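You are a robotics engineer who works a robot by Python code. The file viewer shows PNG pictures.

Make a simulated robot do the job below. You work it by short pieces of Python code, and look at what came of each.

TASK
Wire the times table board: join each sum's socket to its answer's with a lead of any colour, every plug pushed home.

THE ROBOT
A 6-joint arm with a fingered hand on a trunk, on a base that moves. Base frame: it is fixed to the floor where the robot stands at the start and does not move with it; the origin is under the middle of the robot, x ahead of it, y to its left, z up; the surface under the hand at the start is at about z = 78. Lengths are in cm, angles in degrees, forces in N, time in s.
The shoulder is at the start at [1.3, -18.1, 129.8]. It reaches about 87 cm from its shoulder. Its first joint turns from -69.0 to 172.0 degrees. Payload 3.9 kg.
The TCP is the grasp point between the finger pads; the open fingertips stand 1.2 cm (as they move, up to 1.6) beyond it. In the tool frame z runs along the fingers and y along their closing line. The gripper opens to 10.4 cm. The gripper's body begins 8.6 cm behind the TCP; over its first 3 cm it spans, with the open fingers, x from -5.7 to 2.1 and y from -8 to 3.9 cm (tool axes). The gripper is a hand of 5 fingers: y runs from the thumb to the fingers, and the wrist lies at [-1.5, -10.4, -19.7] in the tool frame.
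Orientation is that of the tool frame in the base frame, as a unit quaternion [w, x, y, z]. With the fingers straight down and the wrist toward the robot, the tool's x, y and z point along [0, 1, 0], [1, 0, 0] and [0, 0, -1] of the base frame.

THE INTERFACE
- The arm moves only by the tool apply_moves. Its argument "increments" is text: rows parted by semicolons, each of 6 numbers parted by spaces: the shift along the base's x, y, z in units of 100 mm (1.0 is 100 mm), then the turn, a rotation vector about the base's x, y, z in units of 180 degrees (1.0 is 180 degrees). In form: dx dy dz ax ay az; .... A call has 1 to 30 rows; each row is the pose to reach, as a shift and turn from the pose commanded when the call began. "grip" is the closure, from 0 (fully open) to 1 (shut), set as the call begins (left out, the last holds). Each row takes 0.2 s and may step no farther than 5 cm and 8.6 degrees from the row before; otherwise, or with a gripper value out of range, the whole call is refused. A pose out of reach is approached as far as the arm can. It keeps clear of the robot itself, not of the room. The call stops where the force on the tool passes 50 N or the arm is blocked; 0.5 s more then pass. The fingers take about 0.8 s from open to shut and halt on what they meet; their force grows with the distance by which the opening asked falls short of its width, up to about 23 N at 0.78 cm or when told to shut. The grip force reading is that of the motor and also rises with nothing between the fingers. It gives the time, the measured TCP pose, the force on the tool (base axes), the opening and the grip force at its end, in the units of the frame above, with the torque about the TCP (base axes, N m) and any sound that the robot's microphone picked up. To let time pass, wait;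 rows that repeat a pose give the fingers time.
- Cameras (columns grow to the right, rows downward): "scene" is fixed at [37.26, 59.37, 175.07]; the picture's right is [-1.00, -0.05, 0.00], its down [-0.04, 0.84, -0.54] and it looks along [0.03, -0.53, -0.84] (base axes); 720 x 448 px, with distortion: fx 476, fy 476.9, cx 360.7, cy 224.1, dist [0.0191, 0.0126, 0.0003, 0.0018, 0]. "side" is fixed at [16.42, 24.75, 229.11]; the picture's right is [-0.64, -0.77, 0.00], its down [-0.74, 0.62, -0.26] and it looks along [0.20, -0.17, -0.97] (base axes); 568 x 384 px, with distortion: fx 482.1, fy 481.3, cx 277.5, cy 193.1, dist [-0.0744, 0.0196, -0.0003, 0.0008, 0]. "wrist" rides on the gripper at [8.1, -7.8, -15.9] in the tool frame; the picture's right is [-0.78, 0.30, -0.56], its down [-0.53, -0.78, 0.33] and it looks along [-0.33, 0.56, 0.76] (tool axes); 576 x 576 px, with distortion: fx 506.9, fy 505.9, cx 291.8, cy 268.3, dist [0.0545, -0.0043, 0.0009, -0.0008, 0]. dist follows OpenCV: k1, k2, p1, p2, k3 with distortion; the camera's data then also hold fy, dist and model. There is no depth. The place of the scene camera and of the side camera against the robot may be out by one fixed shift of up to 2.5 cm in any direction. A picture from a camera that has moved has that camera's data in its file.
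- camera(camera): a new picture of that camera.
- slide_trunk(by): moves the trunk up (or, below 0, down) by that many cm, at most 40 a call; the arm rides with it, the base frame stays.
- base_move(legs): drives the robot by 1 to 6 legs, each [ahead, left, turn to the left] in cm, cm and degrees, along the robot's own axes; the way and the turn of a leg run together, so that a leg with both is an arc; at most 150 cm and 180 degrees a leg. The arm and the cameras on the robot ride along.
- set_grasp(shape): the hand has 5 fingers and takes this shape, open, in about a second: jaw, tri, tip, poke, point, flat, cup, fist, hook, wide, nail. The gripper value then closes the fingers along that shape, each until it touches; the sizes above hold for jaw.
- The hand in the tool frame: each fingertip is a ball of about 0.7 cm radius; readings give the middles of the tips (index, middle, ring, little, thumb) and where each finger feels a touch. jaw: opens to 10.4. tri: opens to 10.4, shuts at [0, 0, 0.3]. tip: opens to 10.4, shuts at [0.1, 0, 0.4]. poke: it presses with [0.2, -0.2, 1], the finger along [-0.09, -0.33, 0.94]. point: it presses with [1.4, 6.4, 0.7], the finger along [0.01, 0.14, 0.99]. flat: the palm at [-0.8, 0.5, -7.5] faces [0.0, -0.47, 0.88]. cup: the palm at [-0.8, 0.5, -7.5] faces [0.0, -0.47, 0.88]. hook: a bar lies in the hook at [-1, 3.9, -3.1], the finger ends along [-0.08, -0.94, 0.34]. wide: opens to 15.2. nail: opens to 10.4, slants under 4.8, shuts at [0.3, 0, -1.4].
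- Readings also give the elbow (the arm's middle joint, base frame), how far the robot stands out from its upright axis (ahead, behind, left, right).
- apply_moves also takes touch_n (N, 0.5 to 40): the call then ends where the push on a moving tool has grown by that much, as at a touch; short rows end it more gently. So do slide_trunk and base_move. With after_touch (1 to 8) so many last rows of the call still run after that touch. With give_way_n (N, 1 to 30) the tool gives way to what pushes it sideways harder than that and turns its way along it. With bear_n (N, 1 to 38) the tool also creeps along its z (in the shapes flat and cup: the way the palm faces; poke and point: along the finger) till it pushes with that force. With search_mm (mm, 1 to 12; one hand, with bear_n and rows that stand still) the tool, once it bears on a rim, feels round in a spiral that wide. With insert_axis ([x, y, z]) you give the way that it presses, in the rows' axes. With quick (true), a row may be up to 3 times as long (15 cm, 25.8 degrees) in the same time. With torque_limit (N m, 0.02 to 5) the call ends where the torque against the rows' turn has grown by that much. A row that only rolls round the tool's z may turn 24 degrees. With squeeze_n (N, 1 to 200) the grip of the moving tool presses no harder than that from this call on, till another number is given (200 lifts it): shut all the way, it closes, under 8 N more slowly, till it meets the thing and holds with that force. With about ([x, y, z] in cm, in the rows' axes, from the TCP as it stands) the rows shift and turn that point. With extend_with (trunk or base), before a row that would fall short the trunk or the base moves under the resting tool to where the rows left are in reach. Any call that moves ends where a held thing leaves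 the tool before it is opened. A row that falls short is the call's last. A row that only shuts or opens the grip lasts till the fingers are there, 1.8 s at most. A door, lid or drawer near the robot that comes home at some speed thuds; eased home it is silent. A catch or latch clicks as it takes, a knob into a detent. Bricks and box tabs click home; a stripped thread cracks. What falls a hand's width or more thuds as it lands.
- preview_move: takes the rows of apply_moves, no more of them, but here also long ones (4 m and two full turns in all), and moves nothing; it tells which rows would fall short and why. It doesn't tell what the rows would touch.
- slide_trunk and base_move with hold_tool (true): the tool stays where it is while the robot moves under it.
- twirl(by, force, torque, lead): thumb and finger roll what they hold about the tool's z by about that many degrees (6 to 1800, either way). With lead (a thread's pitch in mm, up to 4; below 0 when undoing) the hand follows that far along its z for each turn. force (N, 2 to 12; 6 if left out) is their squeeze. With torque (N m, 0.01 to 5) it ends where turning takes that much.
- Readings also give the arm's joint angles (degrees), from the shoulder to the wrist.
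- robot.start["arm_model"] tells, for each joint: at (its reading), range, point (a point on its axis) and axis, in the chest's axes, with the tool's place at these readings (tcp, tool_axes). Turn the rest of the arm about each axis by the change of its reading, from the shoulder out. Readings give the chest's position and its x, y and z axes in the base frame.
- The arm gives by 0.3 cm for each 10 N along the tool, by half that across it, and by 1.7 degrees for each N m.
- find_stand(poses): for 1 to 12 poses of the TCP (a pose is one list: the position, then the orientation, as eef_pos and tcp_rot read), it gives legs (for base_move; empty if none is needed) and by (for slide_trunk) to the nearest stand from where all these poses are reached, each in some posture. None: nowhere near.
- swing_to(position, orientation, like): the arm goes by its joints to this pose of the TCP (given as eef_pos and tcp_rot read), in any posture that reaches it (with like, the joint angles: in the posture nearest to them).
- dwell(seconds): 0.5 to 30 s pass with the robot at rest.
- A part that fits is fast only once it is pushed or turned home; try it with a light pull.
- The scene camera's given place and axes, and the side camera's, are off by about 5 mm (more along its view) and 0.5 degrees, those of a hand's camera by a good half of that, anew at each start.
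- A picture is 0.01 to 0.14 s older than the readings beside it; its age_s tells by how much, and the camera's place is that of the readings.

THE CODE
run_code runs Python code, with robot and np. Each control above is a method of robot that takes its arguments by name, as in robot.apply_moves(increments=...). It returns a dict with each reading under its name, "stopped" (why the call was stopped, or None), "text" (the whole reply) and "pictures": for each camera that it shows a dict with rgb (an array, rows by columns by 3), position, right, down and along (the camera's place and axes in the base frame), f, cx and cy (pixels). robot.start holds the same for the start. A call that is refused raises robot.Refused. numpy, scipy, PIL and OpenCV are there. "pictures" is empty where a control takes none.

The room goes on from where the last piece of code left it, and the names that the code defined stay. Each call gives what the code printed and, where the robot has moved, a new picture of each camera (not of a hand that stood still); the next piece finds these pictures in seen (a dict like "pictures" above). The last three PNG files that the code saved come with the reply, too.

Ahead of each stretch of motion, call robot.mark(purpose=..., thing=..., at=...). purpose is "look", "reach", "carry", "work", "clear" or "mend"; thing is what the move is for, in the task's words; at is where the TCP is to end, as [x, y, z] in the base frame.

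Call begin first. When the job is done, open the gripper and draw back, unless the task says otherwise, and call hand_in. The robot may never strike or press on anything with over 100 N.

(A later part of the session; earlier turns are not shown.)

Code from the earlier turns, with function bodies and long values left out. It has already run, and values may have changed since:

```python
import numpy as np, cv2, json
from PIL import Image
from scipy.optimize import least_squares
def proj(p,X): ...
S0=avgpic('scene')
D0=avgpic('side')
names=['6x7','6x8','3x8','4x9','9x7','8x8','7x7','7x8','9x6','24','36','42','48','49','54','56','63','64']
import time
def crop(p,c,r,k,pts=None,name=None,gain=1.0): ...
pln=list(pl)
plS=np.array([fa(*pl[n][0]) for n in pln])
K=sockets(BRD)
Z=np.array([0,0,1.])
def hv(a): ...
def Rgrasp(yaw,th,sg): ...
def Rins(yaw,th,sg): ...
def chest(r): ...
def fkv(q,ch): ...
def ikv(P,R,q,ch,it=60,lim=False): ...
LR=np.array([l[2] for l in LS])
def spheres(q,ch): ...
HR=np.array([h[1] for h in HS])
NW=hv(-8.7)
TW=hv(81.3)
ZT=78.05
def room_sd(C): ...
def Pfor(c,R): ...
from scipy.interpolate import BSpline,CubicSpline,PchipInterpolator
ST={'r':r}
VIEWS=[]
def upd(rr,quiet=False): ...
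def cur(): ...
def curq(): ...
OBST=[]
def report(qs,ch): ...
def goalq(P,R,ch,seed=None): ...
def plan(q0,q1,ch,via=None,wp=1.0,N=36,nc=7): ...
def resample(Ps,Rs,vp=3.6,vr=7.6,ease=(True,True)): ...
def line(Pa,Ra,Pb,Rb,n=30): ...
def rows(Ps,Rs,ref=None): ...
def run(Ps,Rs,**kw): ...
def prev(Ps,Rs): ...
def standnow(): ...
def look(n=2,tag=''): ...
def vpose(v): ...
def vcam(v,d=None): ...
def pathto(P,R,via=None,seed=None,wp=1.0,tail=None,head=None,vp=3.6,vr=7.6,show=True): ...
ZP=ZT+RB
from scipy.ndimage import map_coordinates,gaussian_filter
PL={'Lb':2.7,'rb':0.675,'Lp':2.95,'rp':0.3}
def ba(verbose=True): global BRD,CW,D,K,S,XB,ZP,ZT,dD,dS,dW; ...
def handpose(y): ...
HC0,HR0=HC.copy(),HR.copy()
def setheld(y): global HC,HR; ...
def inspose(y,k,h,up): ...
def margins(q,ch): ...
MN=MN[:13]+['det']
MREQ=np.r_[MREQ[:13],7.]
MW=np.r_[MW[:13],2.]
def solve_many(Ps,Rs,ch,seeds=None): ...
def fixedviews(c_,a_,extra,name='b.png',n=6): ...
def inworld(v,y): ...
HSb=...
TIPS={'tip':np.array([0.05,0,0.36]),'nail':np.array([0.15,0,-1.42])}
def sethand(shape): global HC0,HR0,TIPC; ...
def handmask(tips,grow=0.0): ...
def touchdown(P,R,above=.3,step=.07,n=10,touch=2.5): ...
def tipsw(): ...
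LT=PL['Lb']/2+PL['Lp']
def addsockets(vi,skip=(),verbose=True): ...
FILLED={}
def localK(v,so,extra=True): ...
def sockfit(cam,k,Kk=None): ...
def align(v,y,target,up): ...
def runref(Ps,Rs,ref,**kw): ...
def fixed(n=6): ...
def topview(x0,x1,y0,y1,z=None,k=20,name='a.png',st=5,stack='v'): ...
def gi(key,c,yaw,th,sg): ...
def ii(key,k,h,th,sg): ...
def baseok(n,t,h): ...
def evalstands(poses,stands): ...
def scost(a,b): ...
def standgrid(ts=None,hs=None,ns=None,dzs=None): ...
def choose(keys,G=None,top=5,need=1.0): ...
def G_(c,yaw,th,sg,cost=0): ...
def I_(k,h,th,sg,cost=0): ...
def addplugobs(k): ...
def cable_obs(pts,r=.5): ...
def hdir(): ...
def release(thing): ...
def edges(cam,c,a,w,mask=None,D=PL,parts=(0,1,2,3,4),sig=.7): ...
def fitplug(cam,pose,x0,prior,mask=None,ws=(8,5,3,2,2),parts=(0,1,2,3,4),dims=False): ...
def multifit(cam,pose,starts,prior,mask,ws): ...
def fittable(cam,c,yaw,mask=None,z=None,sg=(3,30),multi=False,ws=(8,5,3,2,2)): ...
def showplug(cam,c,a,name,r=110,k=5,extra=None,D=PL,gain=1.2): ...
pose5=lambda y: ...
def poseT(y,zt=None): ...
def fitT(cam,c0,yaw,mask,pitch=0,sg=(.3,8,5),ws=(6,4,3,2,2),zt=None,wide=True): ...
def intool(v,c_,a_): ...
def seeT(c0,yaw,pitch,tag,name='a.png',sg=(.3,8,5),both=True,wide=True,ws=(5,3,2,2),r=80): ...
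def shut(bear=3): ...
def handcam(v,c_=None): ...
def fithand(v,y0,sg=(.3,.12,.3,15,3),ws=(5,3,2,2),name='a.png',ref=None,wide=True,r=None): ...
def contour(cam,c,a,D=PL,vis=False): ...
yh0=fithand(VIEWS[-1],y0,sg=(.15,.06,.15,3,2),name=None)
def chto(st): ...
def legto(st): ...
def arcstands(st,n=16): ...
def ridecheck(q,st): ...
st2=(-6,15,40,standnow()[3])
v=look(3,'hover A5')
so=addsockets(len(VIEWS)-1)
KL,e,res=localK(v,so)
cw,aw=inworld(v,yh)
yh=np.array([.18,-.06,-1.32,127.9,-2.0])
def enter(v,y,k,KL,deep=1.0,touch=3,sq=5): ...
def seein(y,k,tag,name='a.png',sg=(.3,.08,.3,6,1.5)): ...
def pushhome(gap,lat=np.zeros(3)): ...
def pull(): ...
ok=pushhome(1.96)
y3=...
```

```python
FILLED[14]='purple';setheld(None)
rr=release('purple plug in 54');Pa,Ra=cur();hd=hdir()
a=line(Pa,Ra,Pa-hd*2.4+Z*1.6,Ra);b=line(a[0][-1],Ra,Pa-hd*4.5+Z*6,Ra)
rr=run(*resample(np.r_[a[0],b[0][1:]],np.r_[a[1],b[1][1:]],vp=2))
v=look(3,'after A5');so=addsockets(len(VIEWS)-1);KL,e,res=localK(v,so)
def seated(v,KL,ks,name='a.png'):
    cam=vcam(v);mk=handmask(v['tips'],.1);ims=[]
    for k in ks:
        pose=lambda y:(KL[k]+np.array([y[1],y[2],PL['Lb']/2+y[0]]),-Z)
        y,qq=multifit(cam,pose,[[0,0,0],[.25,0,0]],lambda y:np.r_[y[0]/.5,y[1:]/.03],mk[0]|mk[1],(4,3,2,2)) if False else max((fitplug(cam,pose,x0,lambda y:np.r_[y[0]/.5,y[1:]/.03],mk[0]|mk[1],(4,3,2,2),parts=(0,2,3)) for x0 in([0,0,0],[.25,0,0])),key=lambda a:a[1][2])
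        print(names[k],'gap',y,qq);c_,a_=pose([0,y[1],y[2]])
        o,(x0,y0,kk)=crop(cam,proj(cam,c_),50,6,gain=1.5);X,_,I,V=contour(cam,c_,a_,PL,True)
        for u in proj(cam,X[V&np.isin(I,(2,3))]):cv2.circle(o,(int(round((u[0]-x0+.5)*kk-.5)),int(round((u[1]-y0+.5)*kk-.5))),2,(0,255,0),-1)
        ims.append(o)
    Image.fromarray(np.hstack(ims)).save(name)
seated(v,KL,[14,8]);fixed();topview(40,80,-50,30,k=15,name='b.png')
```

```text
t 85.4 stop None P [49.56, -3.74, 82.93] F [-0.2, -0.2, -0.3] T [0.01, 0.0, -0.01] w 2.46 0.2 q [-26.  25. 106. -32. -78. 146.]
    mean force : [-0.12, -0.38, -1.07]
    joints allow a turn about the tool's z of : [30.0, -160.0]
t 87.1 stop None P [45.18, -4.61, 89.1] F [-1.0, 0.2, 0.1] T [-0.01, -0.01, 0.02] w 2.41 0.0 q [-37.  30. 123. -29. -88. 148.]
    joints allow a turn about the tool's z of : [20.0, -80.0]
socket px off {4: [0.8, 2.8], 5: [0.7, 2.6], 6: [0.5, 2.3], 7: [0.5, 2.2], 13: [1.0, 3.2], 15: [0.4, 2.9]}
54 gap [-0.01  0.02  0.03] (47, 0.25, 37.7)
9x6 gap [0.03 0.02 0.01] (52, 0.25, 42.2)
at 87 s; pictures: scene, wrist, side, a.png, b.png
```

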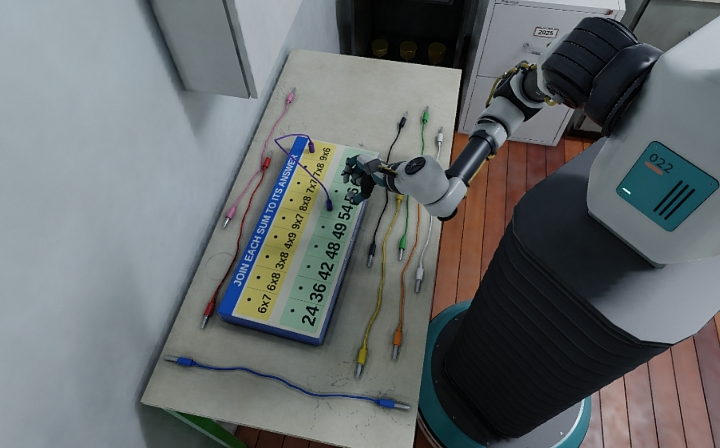

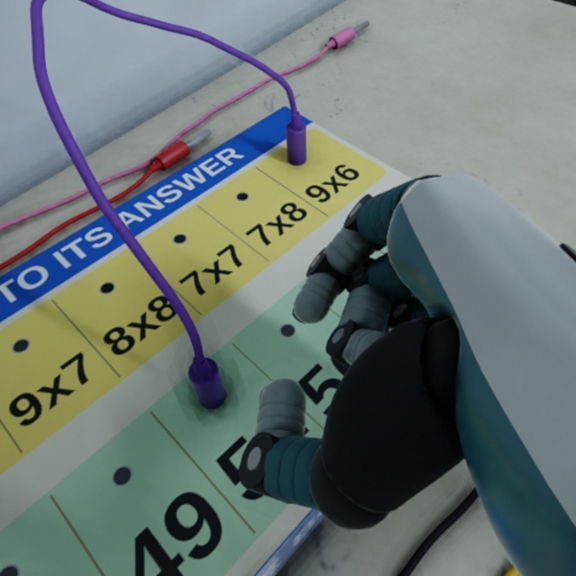

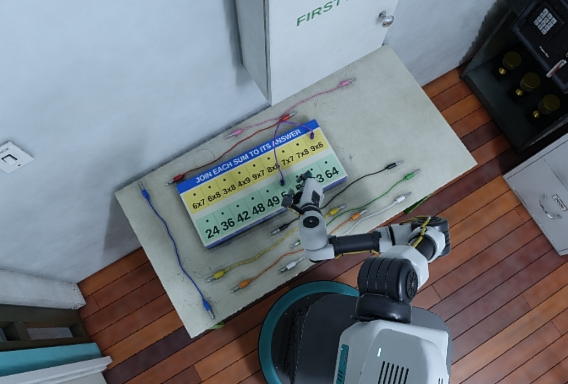

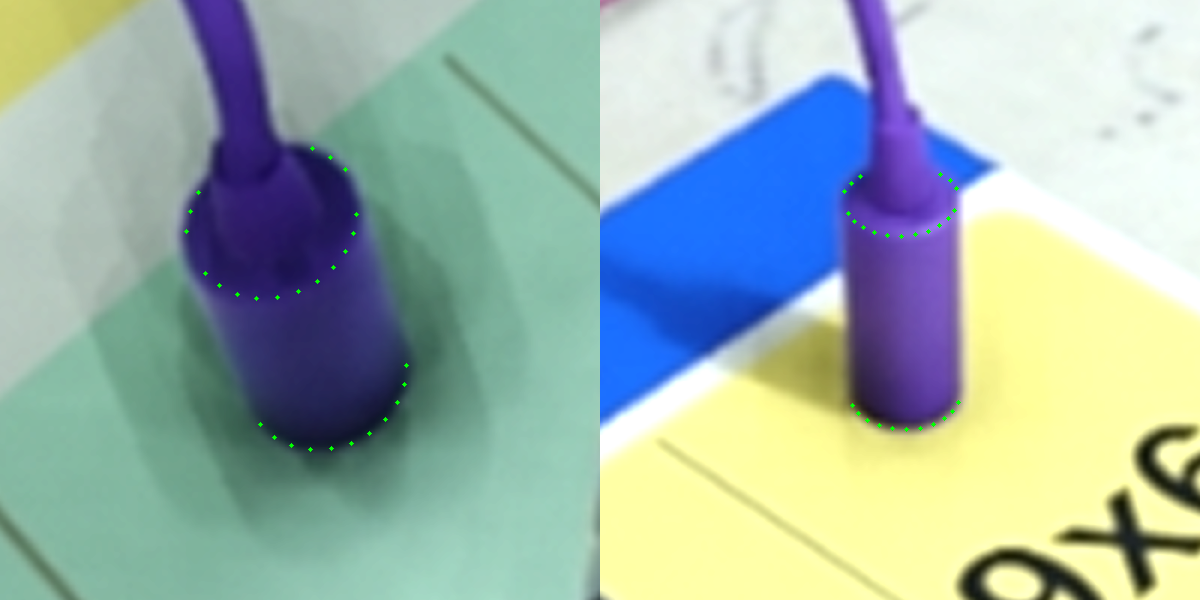

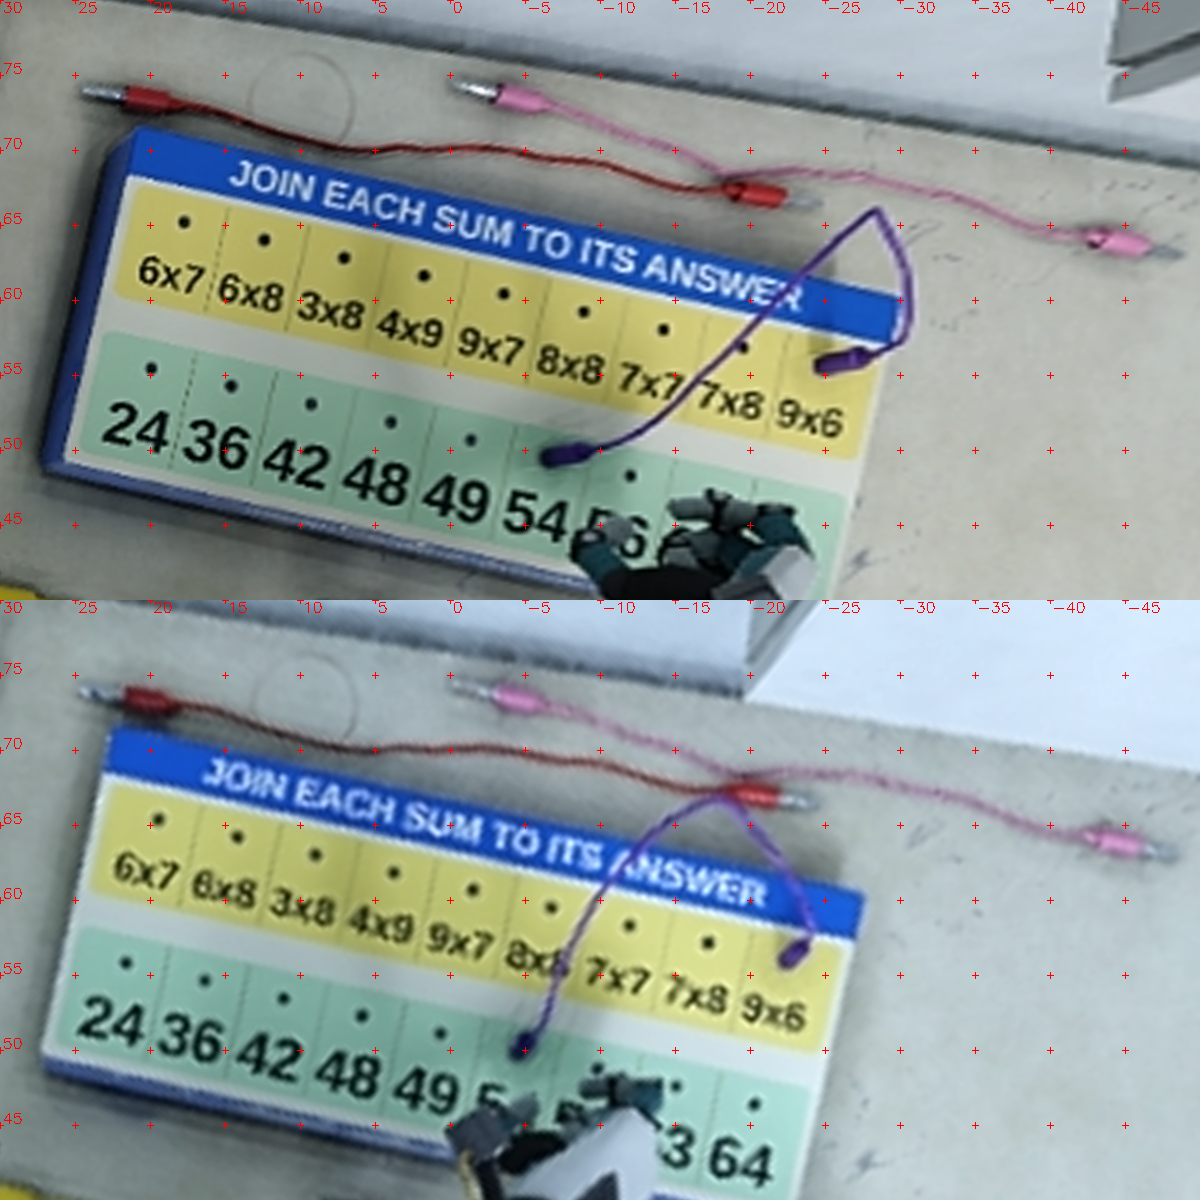

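```python
from scipy.ndimage import distance_transform_edt
COL={n:np.mean([S0['rgb'][int(round(plS[i][1])),int(round(plS[i][0]))].astype(float) for i,m_ in enumerate(pln) if m_.startswith(n)],0) for n in['purple','pink','red','blue','black','green','white','yellow','orange']}
tolab=lambda im:cv2.cvtColor(np.clip(np.asarray(im,np.float32)/255,0,1),cv2.COLOR_RGB2Lab)
def cablemask(cam,bgc,col):
    im=cam['rgb'].astype(float);bg=bgc['rgb'].astype(float)
    bg=bg*np.clip(cv2.medianBlur(cam['rgb'],15).astype(float).mean(-1)+3,1,None)[...,None]/(cv2.medianBlur(bgc['rgb'],15).astype(float).mean(-1)+3)[...,None]
    L,B=tolab(im),tolab(bg);d=L-B;best=np.zeros(im.shape[:2])
    for g in(.5,.75,1,1.25):
        e=tolab((COL[col]*g)[None,None])[0,0]-B;w=np.array([.6,1,1]);e=e*w;dd=d*w;al=(dd*e).sum(-1)/((e*e).sum(-1)+1e-6);rs=np.linalg.norm(dd-al[...,None]*e,axis=-1)
        best=np.maximum(best,((al>.3)&(al<1.4)&(rs<.35*np.linalg.norm(dd,axis=-1)+1)&(np.linalg.norm(dd,axis=-1)>8))*1.)
    return best>0
def robotmask(cam):
    a,h=spheres(curq(),chest(ST['r']));m=np.zeros(cam['rgb'].shape[:2],np.uint8)
    for C,rr_ in list(zip(a[0],LR))+list(zip(h[0],HR)):
        uv=proj(cam,C);cv2.circle(m,(int(uv[0]),int(uv[1])),int(rr_*cam['f']/((C-cam['position'])@cam['along'])+1),1,-1)
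    return m>0
CAB={}
def trace(col,e0,e1,init=None,LEN=38.3):
    """e0,e1: (point at the plug's back, direction of the cord)"""
    cams=[ST['scene'],ST['side']];dts=[]
    for cam,bgc in zip(cams,(S0,D0)):
        rm=robotmask(cam);dt=distance_transform_edt(~(cablemask(cam,bgc,col)&~rm));dt[rm]=np.minimum(dt[rm],1.5);dts.append(gaussian_filter(dt,.7))
    nc=9;kn=np.r_[[0]*3,np.linspace(0,1,nc-2),[1]*3];B=BSpline.design_matrix(np.linspace(0,1,45),kn,3).toarray();a0=e0[0]+e0[1]*LEN/18;a1=e1[0]+e1[1]*LEN/18
    cur_=lambda x_:B@np.r_[[e0[0],a0],x_.reshape(-1,3),[a1,e1[0]]]
    def f_(x_,cap):
        C=cur_(x_);r_=[]
        for cam,dt in zip(cams,dts):
            u=proj(cam,C);d=map_coordinates(dt,[u[:,1],u[:,0]],order=1,mode='nearest');r_.append(cap*np.tanh(d/cap))
        return np.concatenate(r_+[(np.linalg.norm(np.diff(C,axis=0),axis=1)-LEN/44)*5,np.diff(C,2,axis=0).ravel()*3,np.maximum(ZT+.2-C[:,2],0)*3])
    ch_=e1[0]-e0[0];side=np.cross(ch_,Z);side/=np.linalg.norm(side);Ht=np.sqrt(max(LEN**2-ch_@ch_,20))*.45;tt=np.array([.12,.3,.5,.7,.88]);sts=[]
    for ln in(-75,-45,-20,0,20,45,75):
        up=Z*np.cos(np.radians(ln))+side*np.sin(np.radians(ln));sts.append((e0[0]+np.outer(tt,ch_)+np.outer(np.sin(tt*np.pi)**.7*Ht,up)+Z*1.5).ravel())
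    if col in CAB and init is None and np.linalg.norm(CAB[col][0]-e0[0])+np.linalg.norm(CAB[col][-1]-e1[0])<1:sts.append(np.linalg.lstsq(B,CAB[col],rcond=None)[0][2:-2].ravel())
    if init is not None:sts=[np.array(init,float).ravel()]
    out=[]
    for x_ in sts:
        for cap in(12,3):f=least_squares(f_,x_,args=(cap,),max_nfev=25,diff_step=1e-4);x_=f.x
        out.append((f.cost,x_))
    cst,x_=min(out,key=lambda a:a[0]);CAB[col]=cur_(x_);C=CAB[col];print(col,'cost %.0f'%cst,'top',C[C[:,2].argmax()].round(1));return C
def sockend(k):return (K[k]+Z*2.7,Z)
def showcabs(name='a.png',k=3):
    ims=[]
    for nm,(x0,x1,y0,y1) in(('scene',(170,450,50,380)),('side',(140,420,30,360))):
        cam=ST[nm];o=cv2.resize(np.clip(cam['rgb'][y0:y1,x0:x1]*1.15,0,255).astype(np.uint8),None,fx=k,fy=k,interpolation=cv2.INTER_CUBIC)
        for C in CAB.values():
            for u in proj(cam,C[::2]):cv2.circle(o,(int((u[0]-x0+.5)*k),int((u[1]-y0+.5)*k)),1,(0,255,255),-1)
        ims.append(o)
    Image.fromarray(np.hstack(ims)).save(name)
def setobst(skip=()):
    OBST[:]=[(K[k]+Z*z,r_) for k in FILLED for z,r_ in((.6,.72),(1.4,.72),(2.15,.78),(3.2,.4))]+[(p,-.7) for n,C in CAB.items() if n not in skip for p in C[2:-1:2]]
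t0=time.time();C=trace('purple',sockend(8),sockend(14));print(C[::4].round(1).tolist(),time.time()-t0);showcabs(k=2);setobst()
ba()
```

```text
purple cost 6 top [58.3 -8.6 97.8]
[[54.8, -21.1, 85.8], [55.6, -20.4, 89.1], [57.6, -18.8, 91.5], [59.8, -16.5, 93.1], [61.0, -13.9, 94.9], [60.3, -11.3, 97.0], [58.3, -8.6, 97.8], [55.8, -6.3, 97.0], [53.1, -4.9, 95.1], [50.8, -4.2, 92.5], [49.4, -3.9, 89.3], [49.0, -3.7, 85.8]] 5.505126714706421
cost 54.8 n 447 W [ 0.06 -0.22 -0.46  0.04 -0.29  0.18] +- [0.04 0.04 0.05 0.07 0.07 0.08] 
board [54.68, 0.422, 83.122, -12.614, 5.215, 9.536] +- [0.03 0.03 0.03 0.07 0.01 0.02] zp 78.78 +- 0.05
view errs [0.18 0.07 0.07 0.05 0.04 0.09]
at 87 s; pictures: a.png
```

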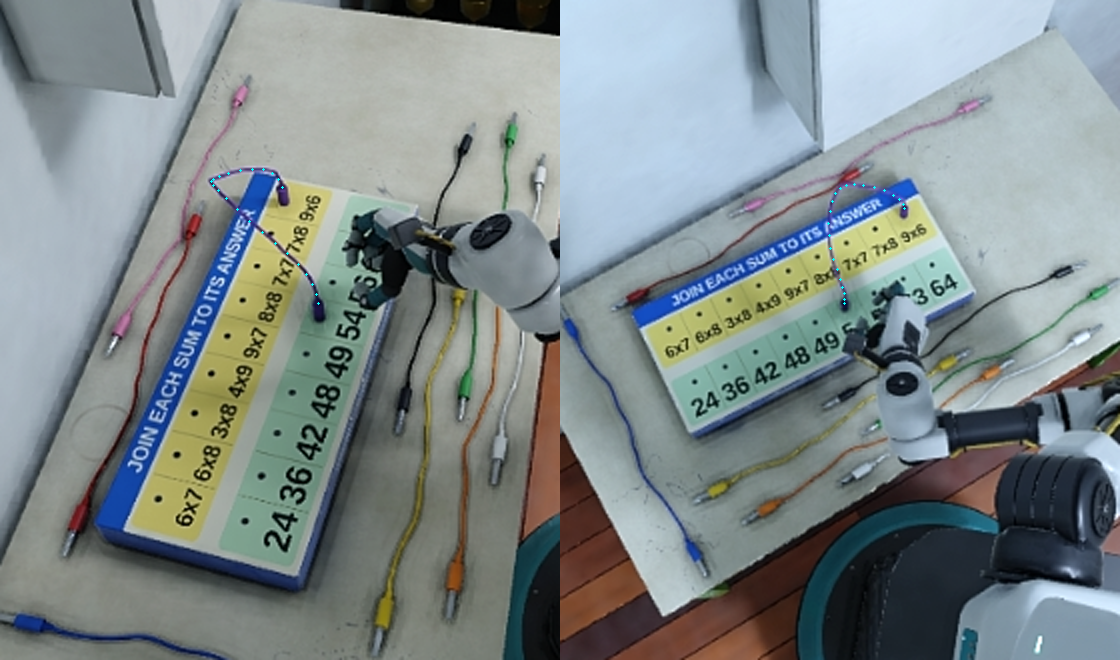

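```python
for i,h_ in enumerate(HSb):
    if h_[0]==[8.3,-8.7,-17.4]:HSb[i]=([8.55,-8.85,-17.4],2.0)
    if h_[0]==[-4,1.5,-4.8]:HSb[i]=([-4.2,1.0,-4.55],.85)
    if h_[0]==[-2.55,2.2,-4.0]:HSb[i]=([-2.75,1.9,-3.6],.87)
sethand('nail');TIPC=TIPS['nail']
def handclear(P,R,y=None):
    C=HC0@R.T+P;m=(room_sd(C)-HR0[:,None]);hard=[o_ for o_ in OBST if o_[1]>0];soft=[o_ for o_ in OBST if o_[1]<=0];out=list(m.min(0)[[0,1,3]])
    for gset,add in((hard,0),(soft,.92)):
        out.append((np.linalg.norm(C[:,None]-np.array([o_[0] for o_ in gset]),axis=-1)-HR0[:,None]-np.array([o_[1]+add for o_ in gset])).min() if gset else 50)
    return np.array(out)
print('table wall board plugs cords')
cP=np.array([63.64,-44.4,ZP])
for yw_ in(-103.3,-98,-93):
    for th in(38,41,44,48):
        R=Rgrasp(yw_,th,-1);print(yw_,th,handclear(Pfor(cP-hv(yw_)*.6+Z*.2,R),R))
for k in(6,):
    for h in(0,15,30,45,60):
        R=Rins(h,41,-1);R2=Rins(h,58,-1);print(names[k],h,handclear(Pfor(K[k]+Z*6,R),R),handclear(Pfor(K[k]+Z*3.3,R),R),handclear(Pfor(K[k]+Z*1.4,R2),R2))
```

```text
table wall board plugs cords
-103.3 38 [0.23 0.63 1.31 3.68 4.22]
-103.3 41 [0.23 0.62 0.44 3.37 4.21]
-103.3 44 [ 0.24  0.61 -0.45  3.23  4.37]
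-103.3 48 [ 0.24  0.6  -1.66  3.1   4.83]
-98 38 [0.23 0.8  1.32 3.17 3.79]
-98 41 [0.23 0.8  0.44 2.76 3.71]
-98 44 [ 0.24  0.8  -0.45  2.53  3.82]
-98 48 [ 0.24  0.81 -1.66  2.28  4.25]
-93 38 [0.23 1.01 1.54 3.3  3.99]
-93 41 [0.23 1.02 0.6  2.84 3.85]
-93 44 [ 0.24  1.02 -0.34  2.55  3.91]
-93 48 [ 0.24  1.04 -1.58  2.24  4.28]
7x7 0 [ 8.9  17.29  3.88  5.54  1.45] [ 6.2  17.29  1.18  3.34  0.34] [ 5.72 17.22  0.7   3.77 -1.38]
7x7 15 [ 8.9  16.38  3.88  5.53  1.85] [ 6.2  16.38  1.18  4.22  2.49] [ 5.72 16.32  0.7   4.05  0.61]
7x7 30 [ 8.9  15.56  3.88  5.56  1.37] [ 6.2  15.56  1.18  4.42  2.77] [ 5.72 15.23  0.7   4.47  2.85]
7x7 45 [ 8.9  14.4   3.88  4.3   1.19] [ 6.2  14.4   1.18  3.1   1.59] [ 5.72 14.09  0.7   3.41  1.9 ]
7x7 60 [ 8.9  13.36  3.88  3.2   0.56] [ 6.2  13.36  1.18  1.21  0.3 ] [ 5.72 13.17  0.7   1.95  1.  ]
at 87 s; pictures: none, as the robot has not moved
```

```python
def tract(L,hand,Dm):
    L=np.array(L[:2],float);out=[]
    for p,D_ in zip(hand,Dm):
        d=p[:2]-L;n=np.linalg.norm(d)
        if n>D_:L=L+d/n*(n-D_)
        out.append(L.copy())
    return np.array(out)
via=np.array([[63.6,-44.4,80],[61,-56,84],[52,-66,88],[38,-66,90],[28,-56,90]]);hp=PchipInterpolator(np.arange(5),via)(np.linspace(0,4,41))
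print(np.c_[hp,tract([73.2,-4.3],hp,np.linspace(41,35,41))][::4].round(1))
Rm=Rins(35,41,-1);Rq=Rgrasp(-105,30,-1)
alts=[(('all',h),abs(h-30)/20,gi(0,cP,-101,41,-1)[2]) for h in(30,)]
G=standgrid(np.arange(-28,22,7),np.arange(10,81,10),ns=(1,-5))
pp=choose([[G_(cP,-101,41,-1)],[I_(6,h,41,-1,abs(h-30)/15) for h in(15,30,45)]],G,top=8)
```

```text
[[ 63.6 -44.4  80.   73.1  -4.5]
 [ 63.1 -49.2  81.6  71.9  -9.8]
 [ 61.8 -53.8  83.2  70.7 -15. ]
 [ 59.9 -58.4  84.8  69.5 -20.4]
 [ 56.4 -63.5  86.6  67.7 -26.6]
 [ 52.  -66.   88.   66.2 -30.8]
 [ 46.6 -66.   89.1  64.9 -33.4]
 [ 40.6 -66.   89.9  62.7 -36.6]
 [ 35.7 -65.4  90.   60.6 -39.1]
 [ 31.6 -61.7  90.   59.7 -39.9]
 [ 28.  -56.   90.   59.2 -40.2]]
feasible stands 60
feasible stands 142
cost 10.5
     ([1.0, 7.0, 40.0, 0.0], (('M', 41), 1.3, [-18, 50, 51, -5, -42, 54]))
     ([1.0, 7.0, 40.0, 0.0], (('7x7', 30), 1.4, [-32, 31, 101, -39, -54, 160]))
cost 11.1
     ([1.0, 0.0, 40.0, 0.0], (('M', 41), 1.1, [-13, 47, 59, -8, -52, 51]))
     ([1.0, 0.0, 40.0, 0.0], (('7x7', 30), 1.4, [-21, 19, 99, -43, -56, 147]))
cost 11.1
     ([1.0, -7.0, 50.0, 0.0], (('M', 41), 1.5, [-27, 51, 69, -1, -61, 64]))
     ([1.0, -7.0, 50.0, 0.0], (('7x7', 30), 1.4, [-21, 18, 99, -43, -64, 152]))
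cost 12.1
     ([-5.0, -14.0, 60.0, 0.0], (('M', 41), 1.7, [-23, 52, 57, 5, -59, 64]))
     ([-5.0, -14.0, 60.0, 0.0], (('7x7', 30), 1.4, [-16, 27, 90, -34, -69, 159]))
cost 12.4
     ([-5.0, -7.0, 50.0, 0.0], (('M', 41), 1.2, [-8, 48, 47, -5, -51, 52]))
     ([-5.0, -7.0, 50.0, 0.0], (('7x7', 30), 1.4, [-15, 25, 91, -37, -62, 153]))
cost 12.8
     ([1.0, 7.0, 40.0, 0.0], (('M', 41), 1.3, [-18, 50, 51, -5, -42, 54]))
     ([1.0, 7.0, 40.0, 4.0], (('7x7', 30), 1.4, [-29, 27, 92, -45, -48, 163]))
cost 12.8
     ([-5.0, 0.0, 50.0, 0.0], (('M', 41), 1.2, [-13, 51, 40, -1, -41, 53]))
     ([-5.0, 0.0, 50.0, 0.0], (('7x7', 15), 1.4, [-19, 28, 93, -33, -74, 163]))
cost 13.0
     ([1.0, 0.0, 40.0, -3.0], (('M', 41), 1.2, [-20, 52, 68, -2, -57, 53]))
     ([1.0, 0.0, 40.0, -3.0], (('7x7', 30), 1.4, [-22, 21, 105, -39, -61, 143]))
at 87 s; pictures: none, as the robot has not moved
```

```python
def viol(m,req=None): return (np.maximum((MREQ if req is None else req)-m,0)*MW)
def midpose(st,P,R,seed=None,extra=None,show=True):
    """joints to hold while base (then trunk) go to stand st, on the way to pose P,R"""
    ch1=chest(ST['r']);ch2=chto(st)[0];q0=curq();q1=goalq(P,R,ch2,seed);ss=arcstands(st,9);chs=[chto(s_)[0] for s_ in ss]
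    if abs(st[3]-standnow()[3])>.5:chs+=[chto((*st[:3],z))[0] for z in np.linspace(standnow()[3],st[3],4)[1:]]
    cand=[q0,q1]
    for u in(0,.25,.5,.75,1):
        qb=q0+u*(q1-q0);p,r_,_,_=fkv(qb[None],ch1);offs=np.array([Z*a-NW*b+TW*c_ for a in(0,4,8,13,19) for b in(-5,0,5,10,16) for c_ in(-8,0,8)])
        q,e=ikv(p+offs,np.repeat(r_,len(offs),0),np.repeat(qb[None],len(offs),0),ch1,25);cand+=list(q[e<.1])
    Q=np.array(cand);n=len(Q);cost=np.zeros(n);pp_=[];rq=MREQ.copy();rq[[4,7,9]]=[3,3,2.5]
    for c_ in chs:cost+=(viol(margins(Q,c_),rq)**2).sum(1)*.6;pp_.append(fkv(Q,c_)[0])
    pp_=np.array(pp_);L=np.linalg.norm(np.diff(pp_,axis=0),axis=-1).sum(0)+np.linalg.norm(pp_[0]-cur()[0],axis=1)+np.linalg.norm(pp_[-1]-P,axis=1)
    for u in(.25,.5,.75):
        cost+=.08*(viol(margins(q0+u*(Q-q0),ch1))**2).sum(1)+.08*(viol(margins(Q+u*(q1-Q),ch2))**2).sum(1)
    cost+=L*.25+.03*(np.abs(Q-q0)+np.abs(Q-q1)).sum(1);cost[:2]-=4
    if extra is not None:cost+=extra(pp_)
    i=cost.argmin();qm=Q[i]
    if show:
        m=np.array([margins(qm[None],c_)[0] for c_ in chs]);print('mid',['stay','final'][i] if i<2 else '',qm.round(),'q1',q1.round(),'cost %.1f'%cost[i]);print('ride:',', '.join('%s %.1f'%(n_,v_) for n_,v_ in zip(MN,m.min(0))),'| base ok',all(baseok(*s_[:3]) for s_ in ss[1:]),'max n %.1f'%max(s_[0] for s_ in ss),pp_[::4,i].round(1).tolist(),pp_[-1,i].round(1))
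    p,r_,_,_=fkv(qm[None],ch1);return (None if i==0 else (p[0],r_[0],qm)),q1
st=(0.5,-2,42,standnow()[3]);ch2=chto(st)[0]
R=Rgrasp(-101,40.5,-1);P=Pfor(cP-hv(-103)*.7+Z*3,R)
mid,q1=midpose(st,P,R)
# check the drag from that stand
yM=np.array([.3,-.1,-1.45,139.5,0]);yM[:3]=TIPC+handpose(yM)[1]*.7;setheld(yM)
Pe,Re=inspose(yM,6,30,2.0);qe=goalq(Pe,Re,ch2);qg=goalq(P,R,ch2)
qs=plan(qg,qe,ch2,via=[[61,-56,85],[52,-66,88],[38,-65,90],[30,-54,91],[38,-34,92],[50,-18,91]],wp=1.5,N=60,nc=12);report(qs,ch2);pq,rq_,_,_=fkv(qs[::16],ch2);print(np.c_[pq,rq_@handpose(yM)[1],qs[::16]].round(1));setheld(None)
```

```text
mid stay [-37.  31. 123. -28. -88. 149.] q1 [-18.  51.  67.  -2. -59.  53.] cost 20.7
ride: arm-table 15.1, arm-wall 33.5, arm-cab 20.3, arm-board 13.2, hand-table 11.2, hand-wall 22.7, hand-cab 15.6, hand-board 6.2, self 8.4, plugs 5.1, joint 21.1, -j6 87.6, elbow 122.9, det 11.7 | base ok True max n 0.5 [[45.2, -4.6, 89.1], [47.4, -12.7, 89.1], [49.7, -20.7, 89.1]] [ 49.7 -20.7  89.1]
arm-table 3.3, arm-wall 9.8, arm-cab 5.9, arm-board 5.0, hand-table 1.9, hand-wall 0.7, hand-cab 12.4, hand-board 2.0, self 4.7, plugs 1.6, joint 4.6, -j6 59.2, elbow 59.8, det 11.4
[[  63.7  -44.8   80.8   -0.2   -1.    -0.   -18.2   51.3   67.5   -2.2  -59.2   53.3]
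 [  61.6  -52.9   83.7   -0.3   -0.9    0.1  -26.8   55.1   64.2   -8.1  -61.1   66.5]
 [  58.1  -60.2   86.5   -0.4   -0.9    0.3  -35.4   56.9   60.7  -13.1  -64.8   79.5]
 [  51.9  -65.2   88.3   -0.5   -0.8    0.4  -44.3   55.3   60.6  -17.8  -72.9   91.6]
 [  43.9  -66.    89.2   -0.6   -0.7    0.4  -52.5   50.3   66.6  -23.3  -86.2  101.9]
 [  35.9  -63.2   89.9   -0.6   -0.7    0.4  -57.9   43.1   76.   -29.8 -101.   109.6]
 [  31.4  -56.6   89.4   -0.6   -0.7    0.2  -60.7   35.9   89.2  -37.6 -109.4  114.5]
 [  31.8  -48.    89.4   -0.6   -0.8   -0.   -61.3   31.3  104.7  -44.6 -110.2  117.3]
 [  34.9  -40.1   90.9   -0.5   -0.8   -0.3  -59.1   29.9  117.4  -47.4 -108.7  119.6]
 [  39.   -32.7   91.7   -0.4   -0.7   -0.6  -53.2   28.2  124.9  -47.1 -103.2  122.4]
 [  43.8  -25.5   91.6   -0.2   -0.5   -0.8  -44.8   25.9  126.6  -44.9  -94.3  126.3]
 [  49.4  -19.    90.9   -0.1   -0.3   -0.9  -35.1   24.2  122.4  -41.6  -83.7  131.8]
 [  55.4  -12.9   89.7   -0.    -0.1   -1.   -24.7   22.7  113.5  -37.9  -71.6  138.3]]
at 87 s; pictures: none, as the robot has not moved
```

```python
def gostand(st):
    now=standnow();rr=ST['r']
    if np.abs(np.array(st[:3])-now[:3]).max()>.6:rr=upd(robot.base_move(legs=[legto(st)]))
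    if not rr['stopped'] and abs(st[3]-standnow()[3])>1:rr=upd(robot.slide_trunk(by=round(float(st[3]-standnow()[3]),1)))
    print('stand',standnow());return rr
def safe(pa,lim={'arm-table':1.5,'arm-wall':2,'arm-cab':1.5,'arm-board':2,'hand-cab':1.5,'hand-wall':.3,'hand-board':.25,'plugs':.2}):
    m=margins(ST['qs'],chest(ST['r'])).min(0);bad=[n for n,v_ in zip(MN,m) if n in lim and v_<lim[n]]
    if bad:print('UNSAFE',bad)
    return 'every row' in prev(*pa) and not bad
robot.mark(purpose='reach',thing='right plug of the pink lead',at=(P-Z*3).round(1).tolist())
rr=gostand(st)
if not rr['stopped']:
    pa=pathto(P,R,via=[[52,-32,89],[60,-42,85]],wp=.5,tail=Z*1.0)
    if safe(pa):
        rr=run(*pa);c2,a2,yT=seeT(cP,-103.3,0,'pre pink R',sg=(.15,2,2))
```

```text
t 93.2 stop stopped in leg 1: the robot was blocked (the scanner: something stands in the base's way); the commanded pose is now the measured one P [49.02, -18.95, 89.03] F [-0.1, -0.6, -1.1] T [0.03, 0.01, 0.03] w 2.41 0.0 q [-37.  30. 123. -29. -88. 148.]
    stops so far : 1
    stopped in leg 1 : the robot was blocked (the scanner: something stands in the base's way); the commanded pose is now the measured one
stand [ 0.07 -0.24 41.6  -0.02]
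at 93 s; pictures: scene, wrist, side
```

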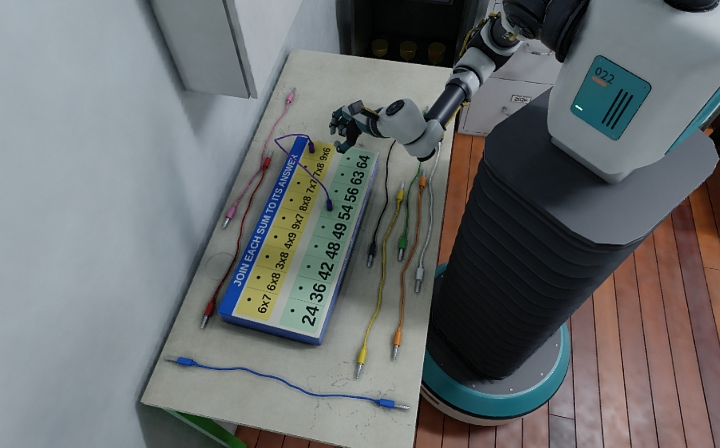

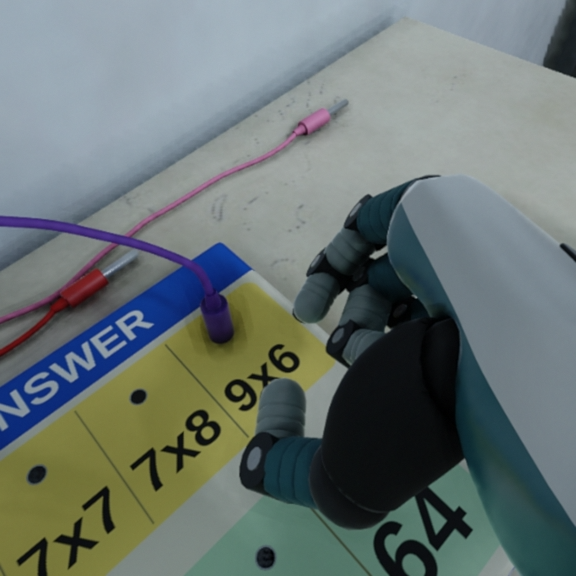

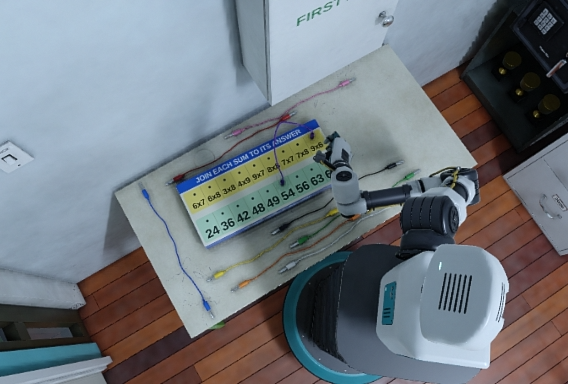

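```python
def baseok(n,t,h):
    for tl in(48.3,-52.8):
        if np.hypot(25-n,max(abs(t-tl)-2,0))<30.5:return False
    a=np.radians(h+8.7);cn=max(x_*np.cos(a)-y_*np.sin(a) for x_ in(15.1,-20.6) for y_ in(15.5,-15.5))
    return n+cn<=20.3 and n<=1.6 and -45<t<62
addsockets(len(VIEWS)-1,verbose=False)
pa=pathto(P,R,via=[[52,-32,89],[60,-42,85]],wp=.5,tail=Z*1.0)
if safe(pa):
    rr=run(*pa);c2,a2,yT=seeT(cP,-103.3,0,'pre pink R',sg=(.15,2,2))
```

```text
q0 [-37.  31. 123. -28. -87. 149.] q1 [-20.  54.  67.   1. -57.  53.]
arm-table 9.7, arm-wall 9.6, arm-cab 4.4, arm-board 4.8, hand-table 4.0, hand-wall 0.7, hand-cab 11.8, hand-board 3.9, self 8.2, plugs 0.6, joint 17.6, -j6 57.2, elbow 66.9, det 11.8
[[49.0, -19.0, 89.0], [49.8, -22.7, 88.1], [50.8, -26.4, 87.6], [52.2, -30.1, 87.5], [53.7, -32.9, 87.1], [55.3, -34.1, 85.7], [57.9, -36.1, 83.9], [61.5, -41.3, 83.1]]
18 rows; preview: every row is in reach
t 98.1 stop None P [63.81, -44.77, 80.72] F [-0.5, 0.1, 0.0] T [0.01, 0.0, 0.01] w 2.41 0.1 q [-19.  53.  66.  -1. -57.  54.]
    joints allow a turn about the tool's z of : [60.0, -80.0]
    stops so far : 1
pre pink R plug [ 63.68 -44.26  78.79] yaw -103.9 pitch -0.9 (66, 0.26, 47.1) in tool [  1.67  -0.07   1.31 140.72  -2.63]
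at 98 s; pictures: scene, wrist, side, a.png
```

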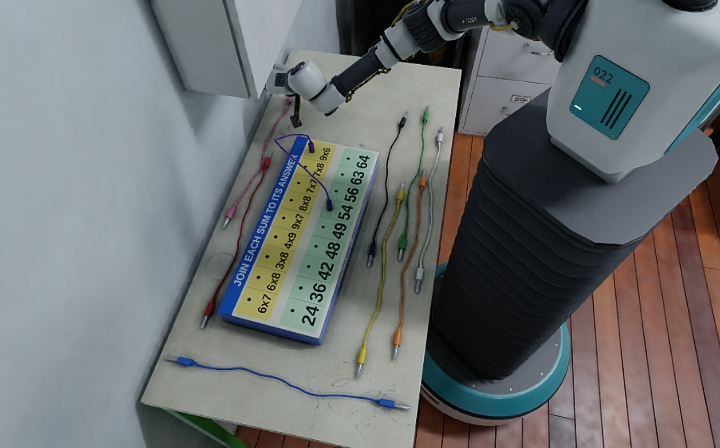

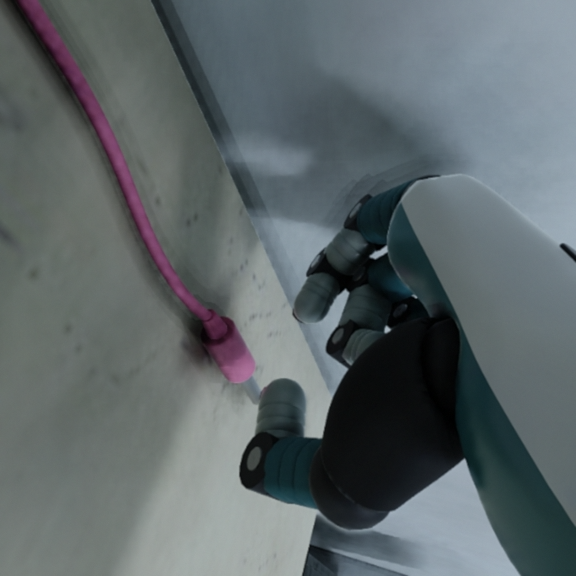

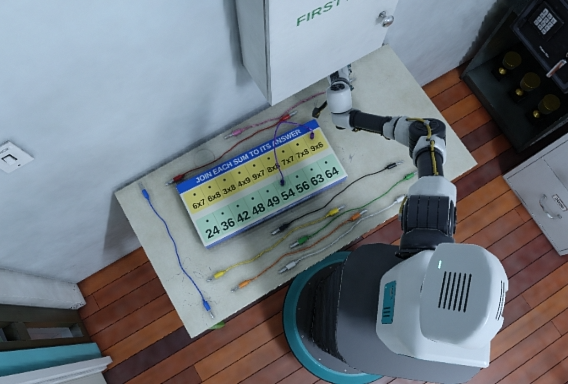

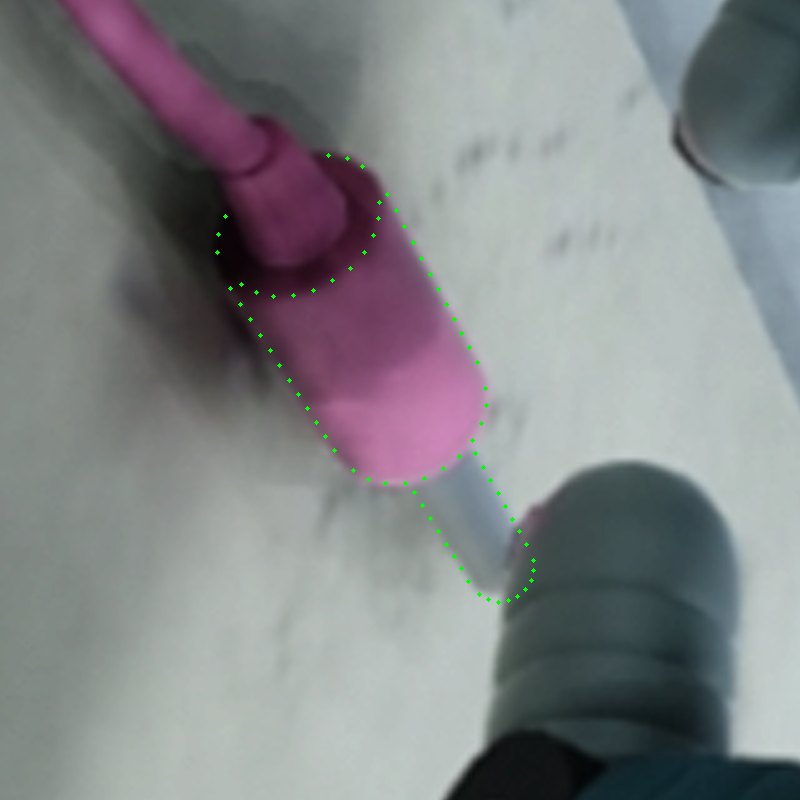

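```python
def descend(v,cP,aP,R,back,zb=78.93,touch=3):
    g=cP-aP*back;g[2]=max(zb,g[2]-.05) if g[2]>79.0 else zb;P=Pfor(g,R);print('clear',handclear(P,R))
    ref=vpose(v);a=resample(*line(*ref,P+Z*.42,R),vp=.9,vr=3,ease=(True,False))
    rr=runref(np.r_[a[0],[P+Z*h for h in(.28,.17,.08,0)]],np.r_[a[1],[R]*4],ref,touch_n=touch);print('target',P,'tips',tipsw()[[0,4]].round(2).tolist());return rr
R=Rgrasp(-102.5,40.5,-1);rr=descend(VIEWS[-1],c2,a2,R,.65)
if rr['contact_force'][2]<5 and tipsw()[[0,4],2].mean()<79.12:
    rr=shut();v=look(3,'shut pink R');y0=intool(v,c2,a2);y0[1]=-.12;print(y0);yh0=fithand(v,y0,sg=(.15,.06,.15,2,1.5))
```

```text
clear [0.19 0.6  0.54 3.19 4.01]
t 100.3 stop None P [63.81, -44.82, 77.84] F [1.2, 0.1, 0.2] T [0.02, -0.02, 0.03] w 2.41 0.1 q [-12.  47.  57.  -7. -54.  51.]
    joints allow a turn about the tool's z of : [40.0, -70.0]
    stops so far : 1
target [ 63.7  -44.7   77.98] tips [[65.9, -44.12, 78.75], [62.11, -43.33, 78.86]]
t 102.6 stop None P [63.81, -44.81, 77.87] F [-0.2, -0.8, 2.7] T [0.04, 0.0, -0.01] w 0.98 3.8 q [-12.  47.  57.  -7. -53.  51.]
    mean force : [-1.26, -0.19, 3.46]
    touch : [[0.35, 0.63, -1.15], None, None, None, [0.24, -0.82, -1.26]]
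    joints allow a turn about the tool's z of : [40.0, -70.0]
    stops so far : 1
[0.43, 1.03, -1.47] [0.23, -1.36, -1.53] [[65.08745386834262, -43.769667348321754, 78.70217761812523], [62.72711743857608, -43.379893313983125, 78.88269947406613]]
[ -0.03  -0.12  -0.94 140.26  -1.71]
in hand [ -0.06  -0.12  -0.99 140.09  -2.37] (35, 0.23, 27.1) tip [-3.39 -0.3   1.8 ] pinch [ 0.33 -0.17 -1.5 ]
at 103 s; pictures: scene, wrist, side, a.png
```

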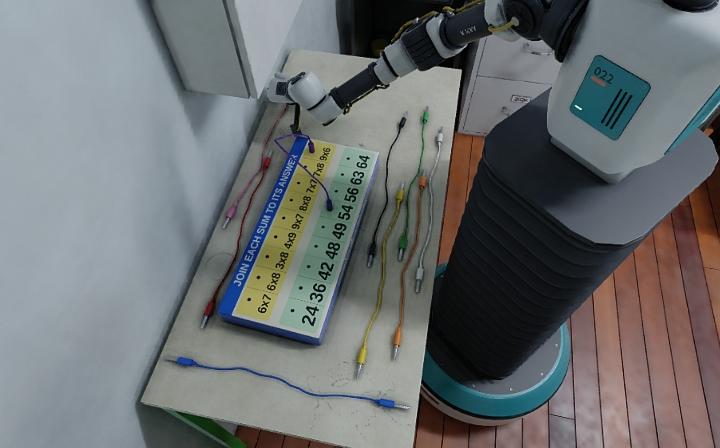

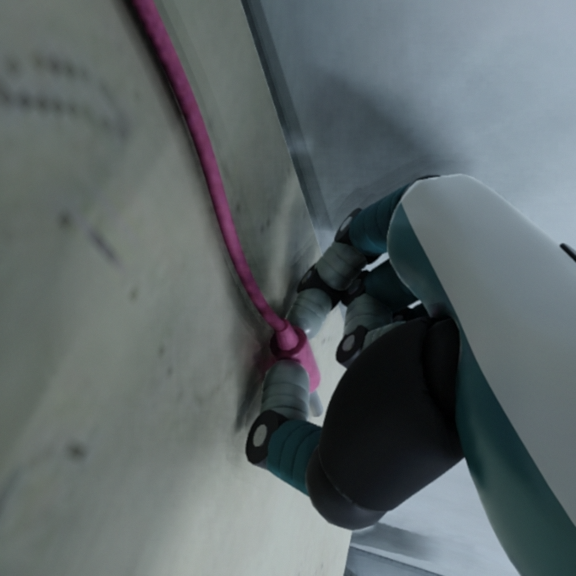

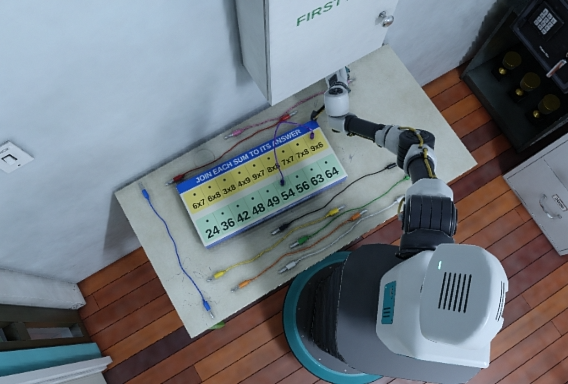

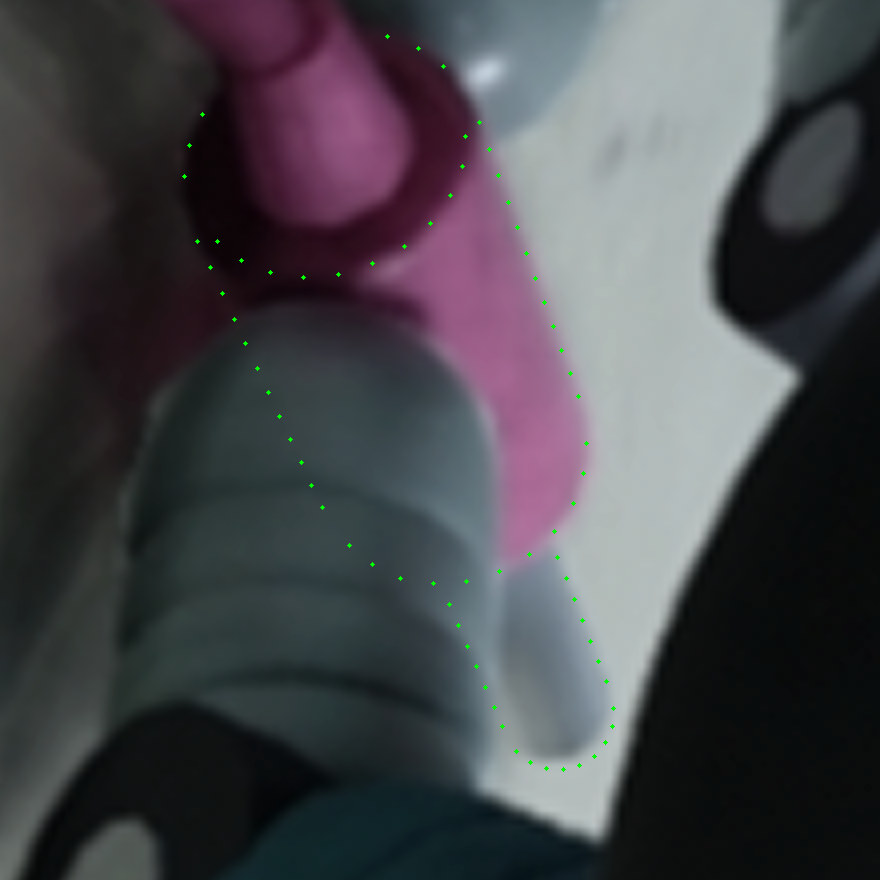

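```python
def Raxis(y,yaw,pitch):
    c_,a_=handpose(y);sg=1 if a_[0]>0 else -1;th=np.degrees(np.arctan2(a_[2],abs(a_[0])));return Rgrasp(yaw,th-pitch,sg)
setheld(yh0);ch=chest(ST['r']);q0=curq();best=None
for pm in([31,-56,90],[33,-58,90],[34,-60,89]):
  for yw_,pt in((-110,30),(-125,30),(-110,55),(-130,55),(-100,15)):
    Rm=Raxis(yh0,yw_,pt);sc,q=solve_many(np.array([pm],float),Rm[None],ch);print(pm,yw_,pt,sc,q.round())
```

```text
[31, -56, 90] -110 30 [-9.] [[-122.   70.   93.  -65.  -56. -157.]]
[31, -56, 90] -125 30 [-9.] [[-110.   60.   97.  -53.  -49. -167.]]
[31, -56, 90] -110 55 [-9.] [[-150.  105.   96.  129.   96.   56.]]
[31, -56, 90] -130 55 [-9.] [[-147.   94.   87.  -52.  -78. -103.]]
[31, -56, 90] -100 15 [-9.] [[-109.   60.   99.  -54.  -56.  162.]]
[33, -58, 90] -110 30 [-9.] [[-139.   92.   90.  -51.  -66. -141.]]
[33, -58, 90] -125 30 [-9.] [[-110.   62.   92.  -56.  -43. -160.]]
[33, -58, 90] -110 55 [-9.] [[-147.  100.   91.  126.   89.   58.]]
[33, -58, 90] -130 55 [-9.] [[-161.  104.   80.  -43.  -85.  -91.]]
[33, -58, 90] -100 15 [-9.] [[-113.   65.   95.  -56.  -53.  172.]]
[34, -60, 89] -110 30 [-9.] [[-132.   87.   84.  -55.  -55. -142.]]
[34, -60, 89] -125 30 [-9.] [[-110.   66.   86.  -60.  -37. -151.]]
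[34, -60, 89] -110 55 [-7.92] [[-114.   72.   60.  -97.  -58. -102.]]
[34, -60, 89] -130 55 [-9.] [[-141.   89.   74.  -60.  -67.  -96.]]
[34, -60, 89] -100 15 [-9.] [[-117.   71.   89.  -56.  -52. -177.]]
at 103 s; pictures: none, as the robot has not moved
```

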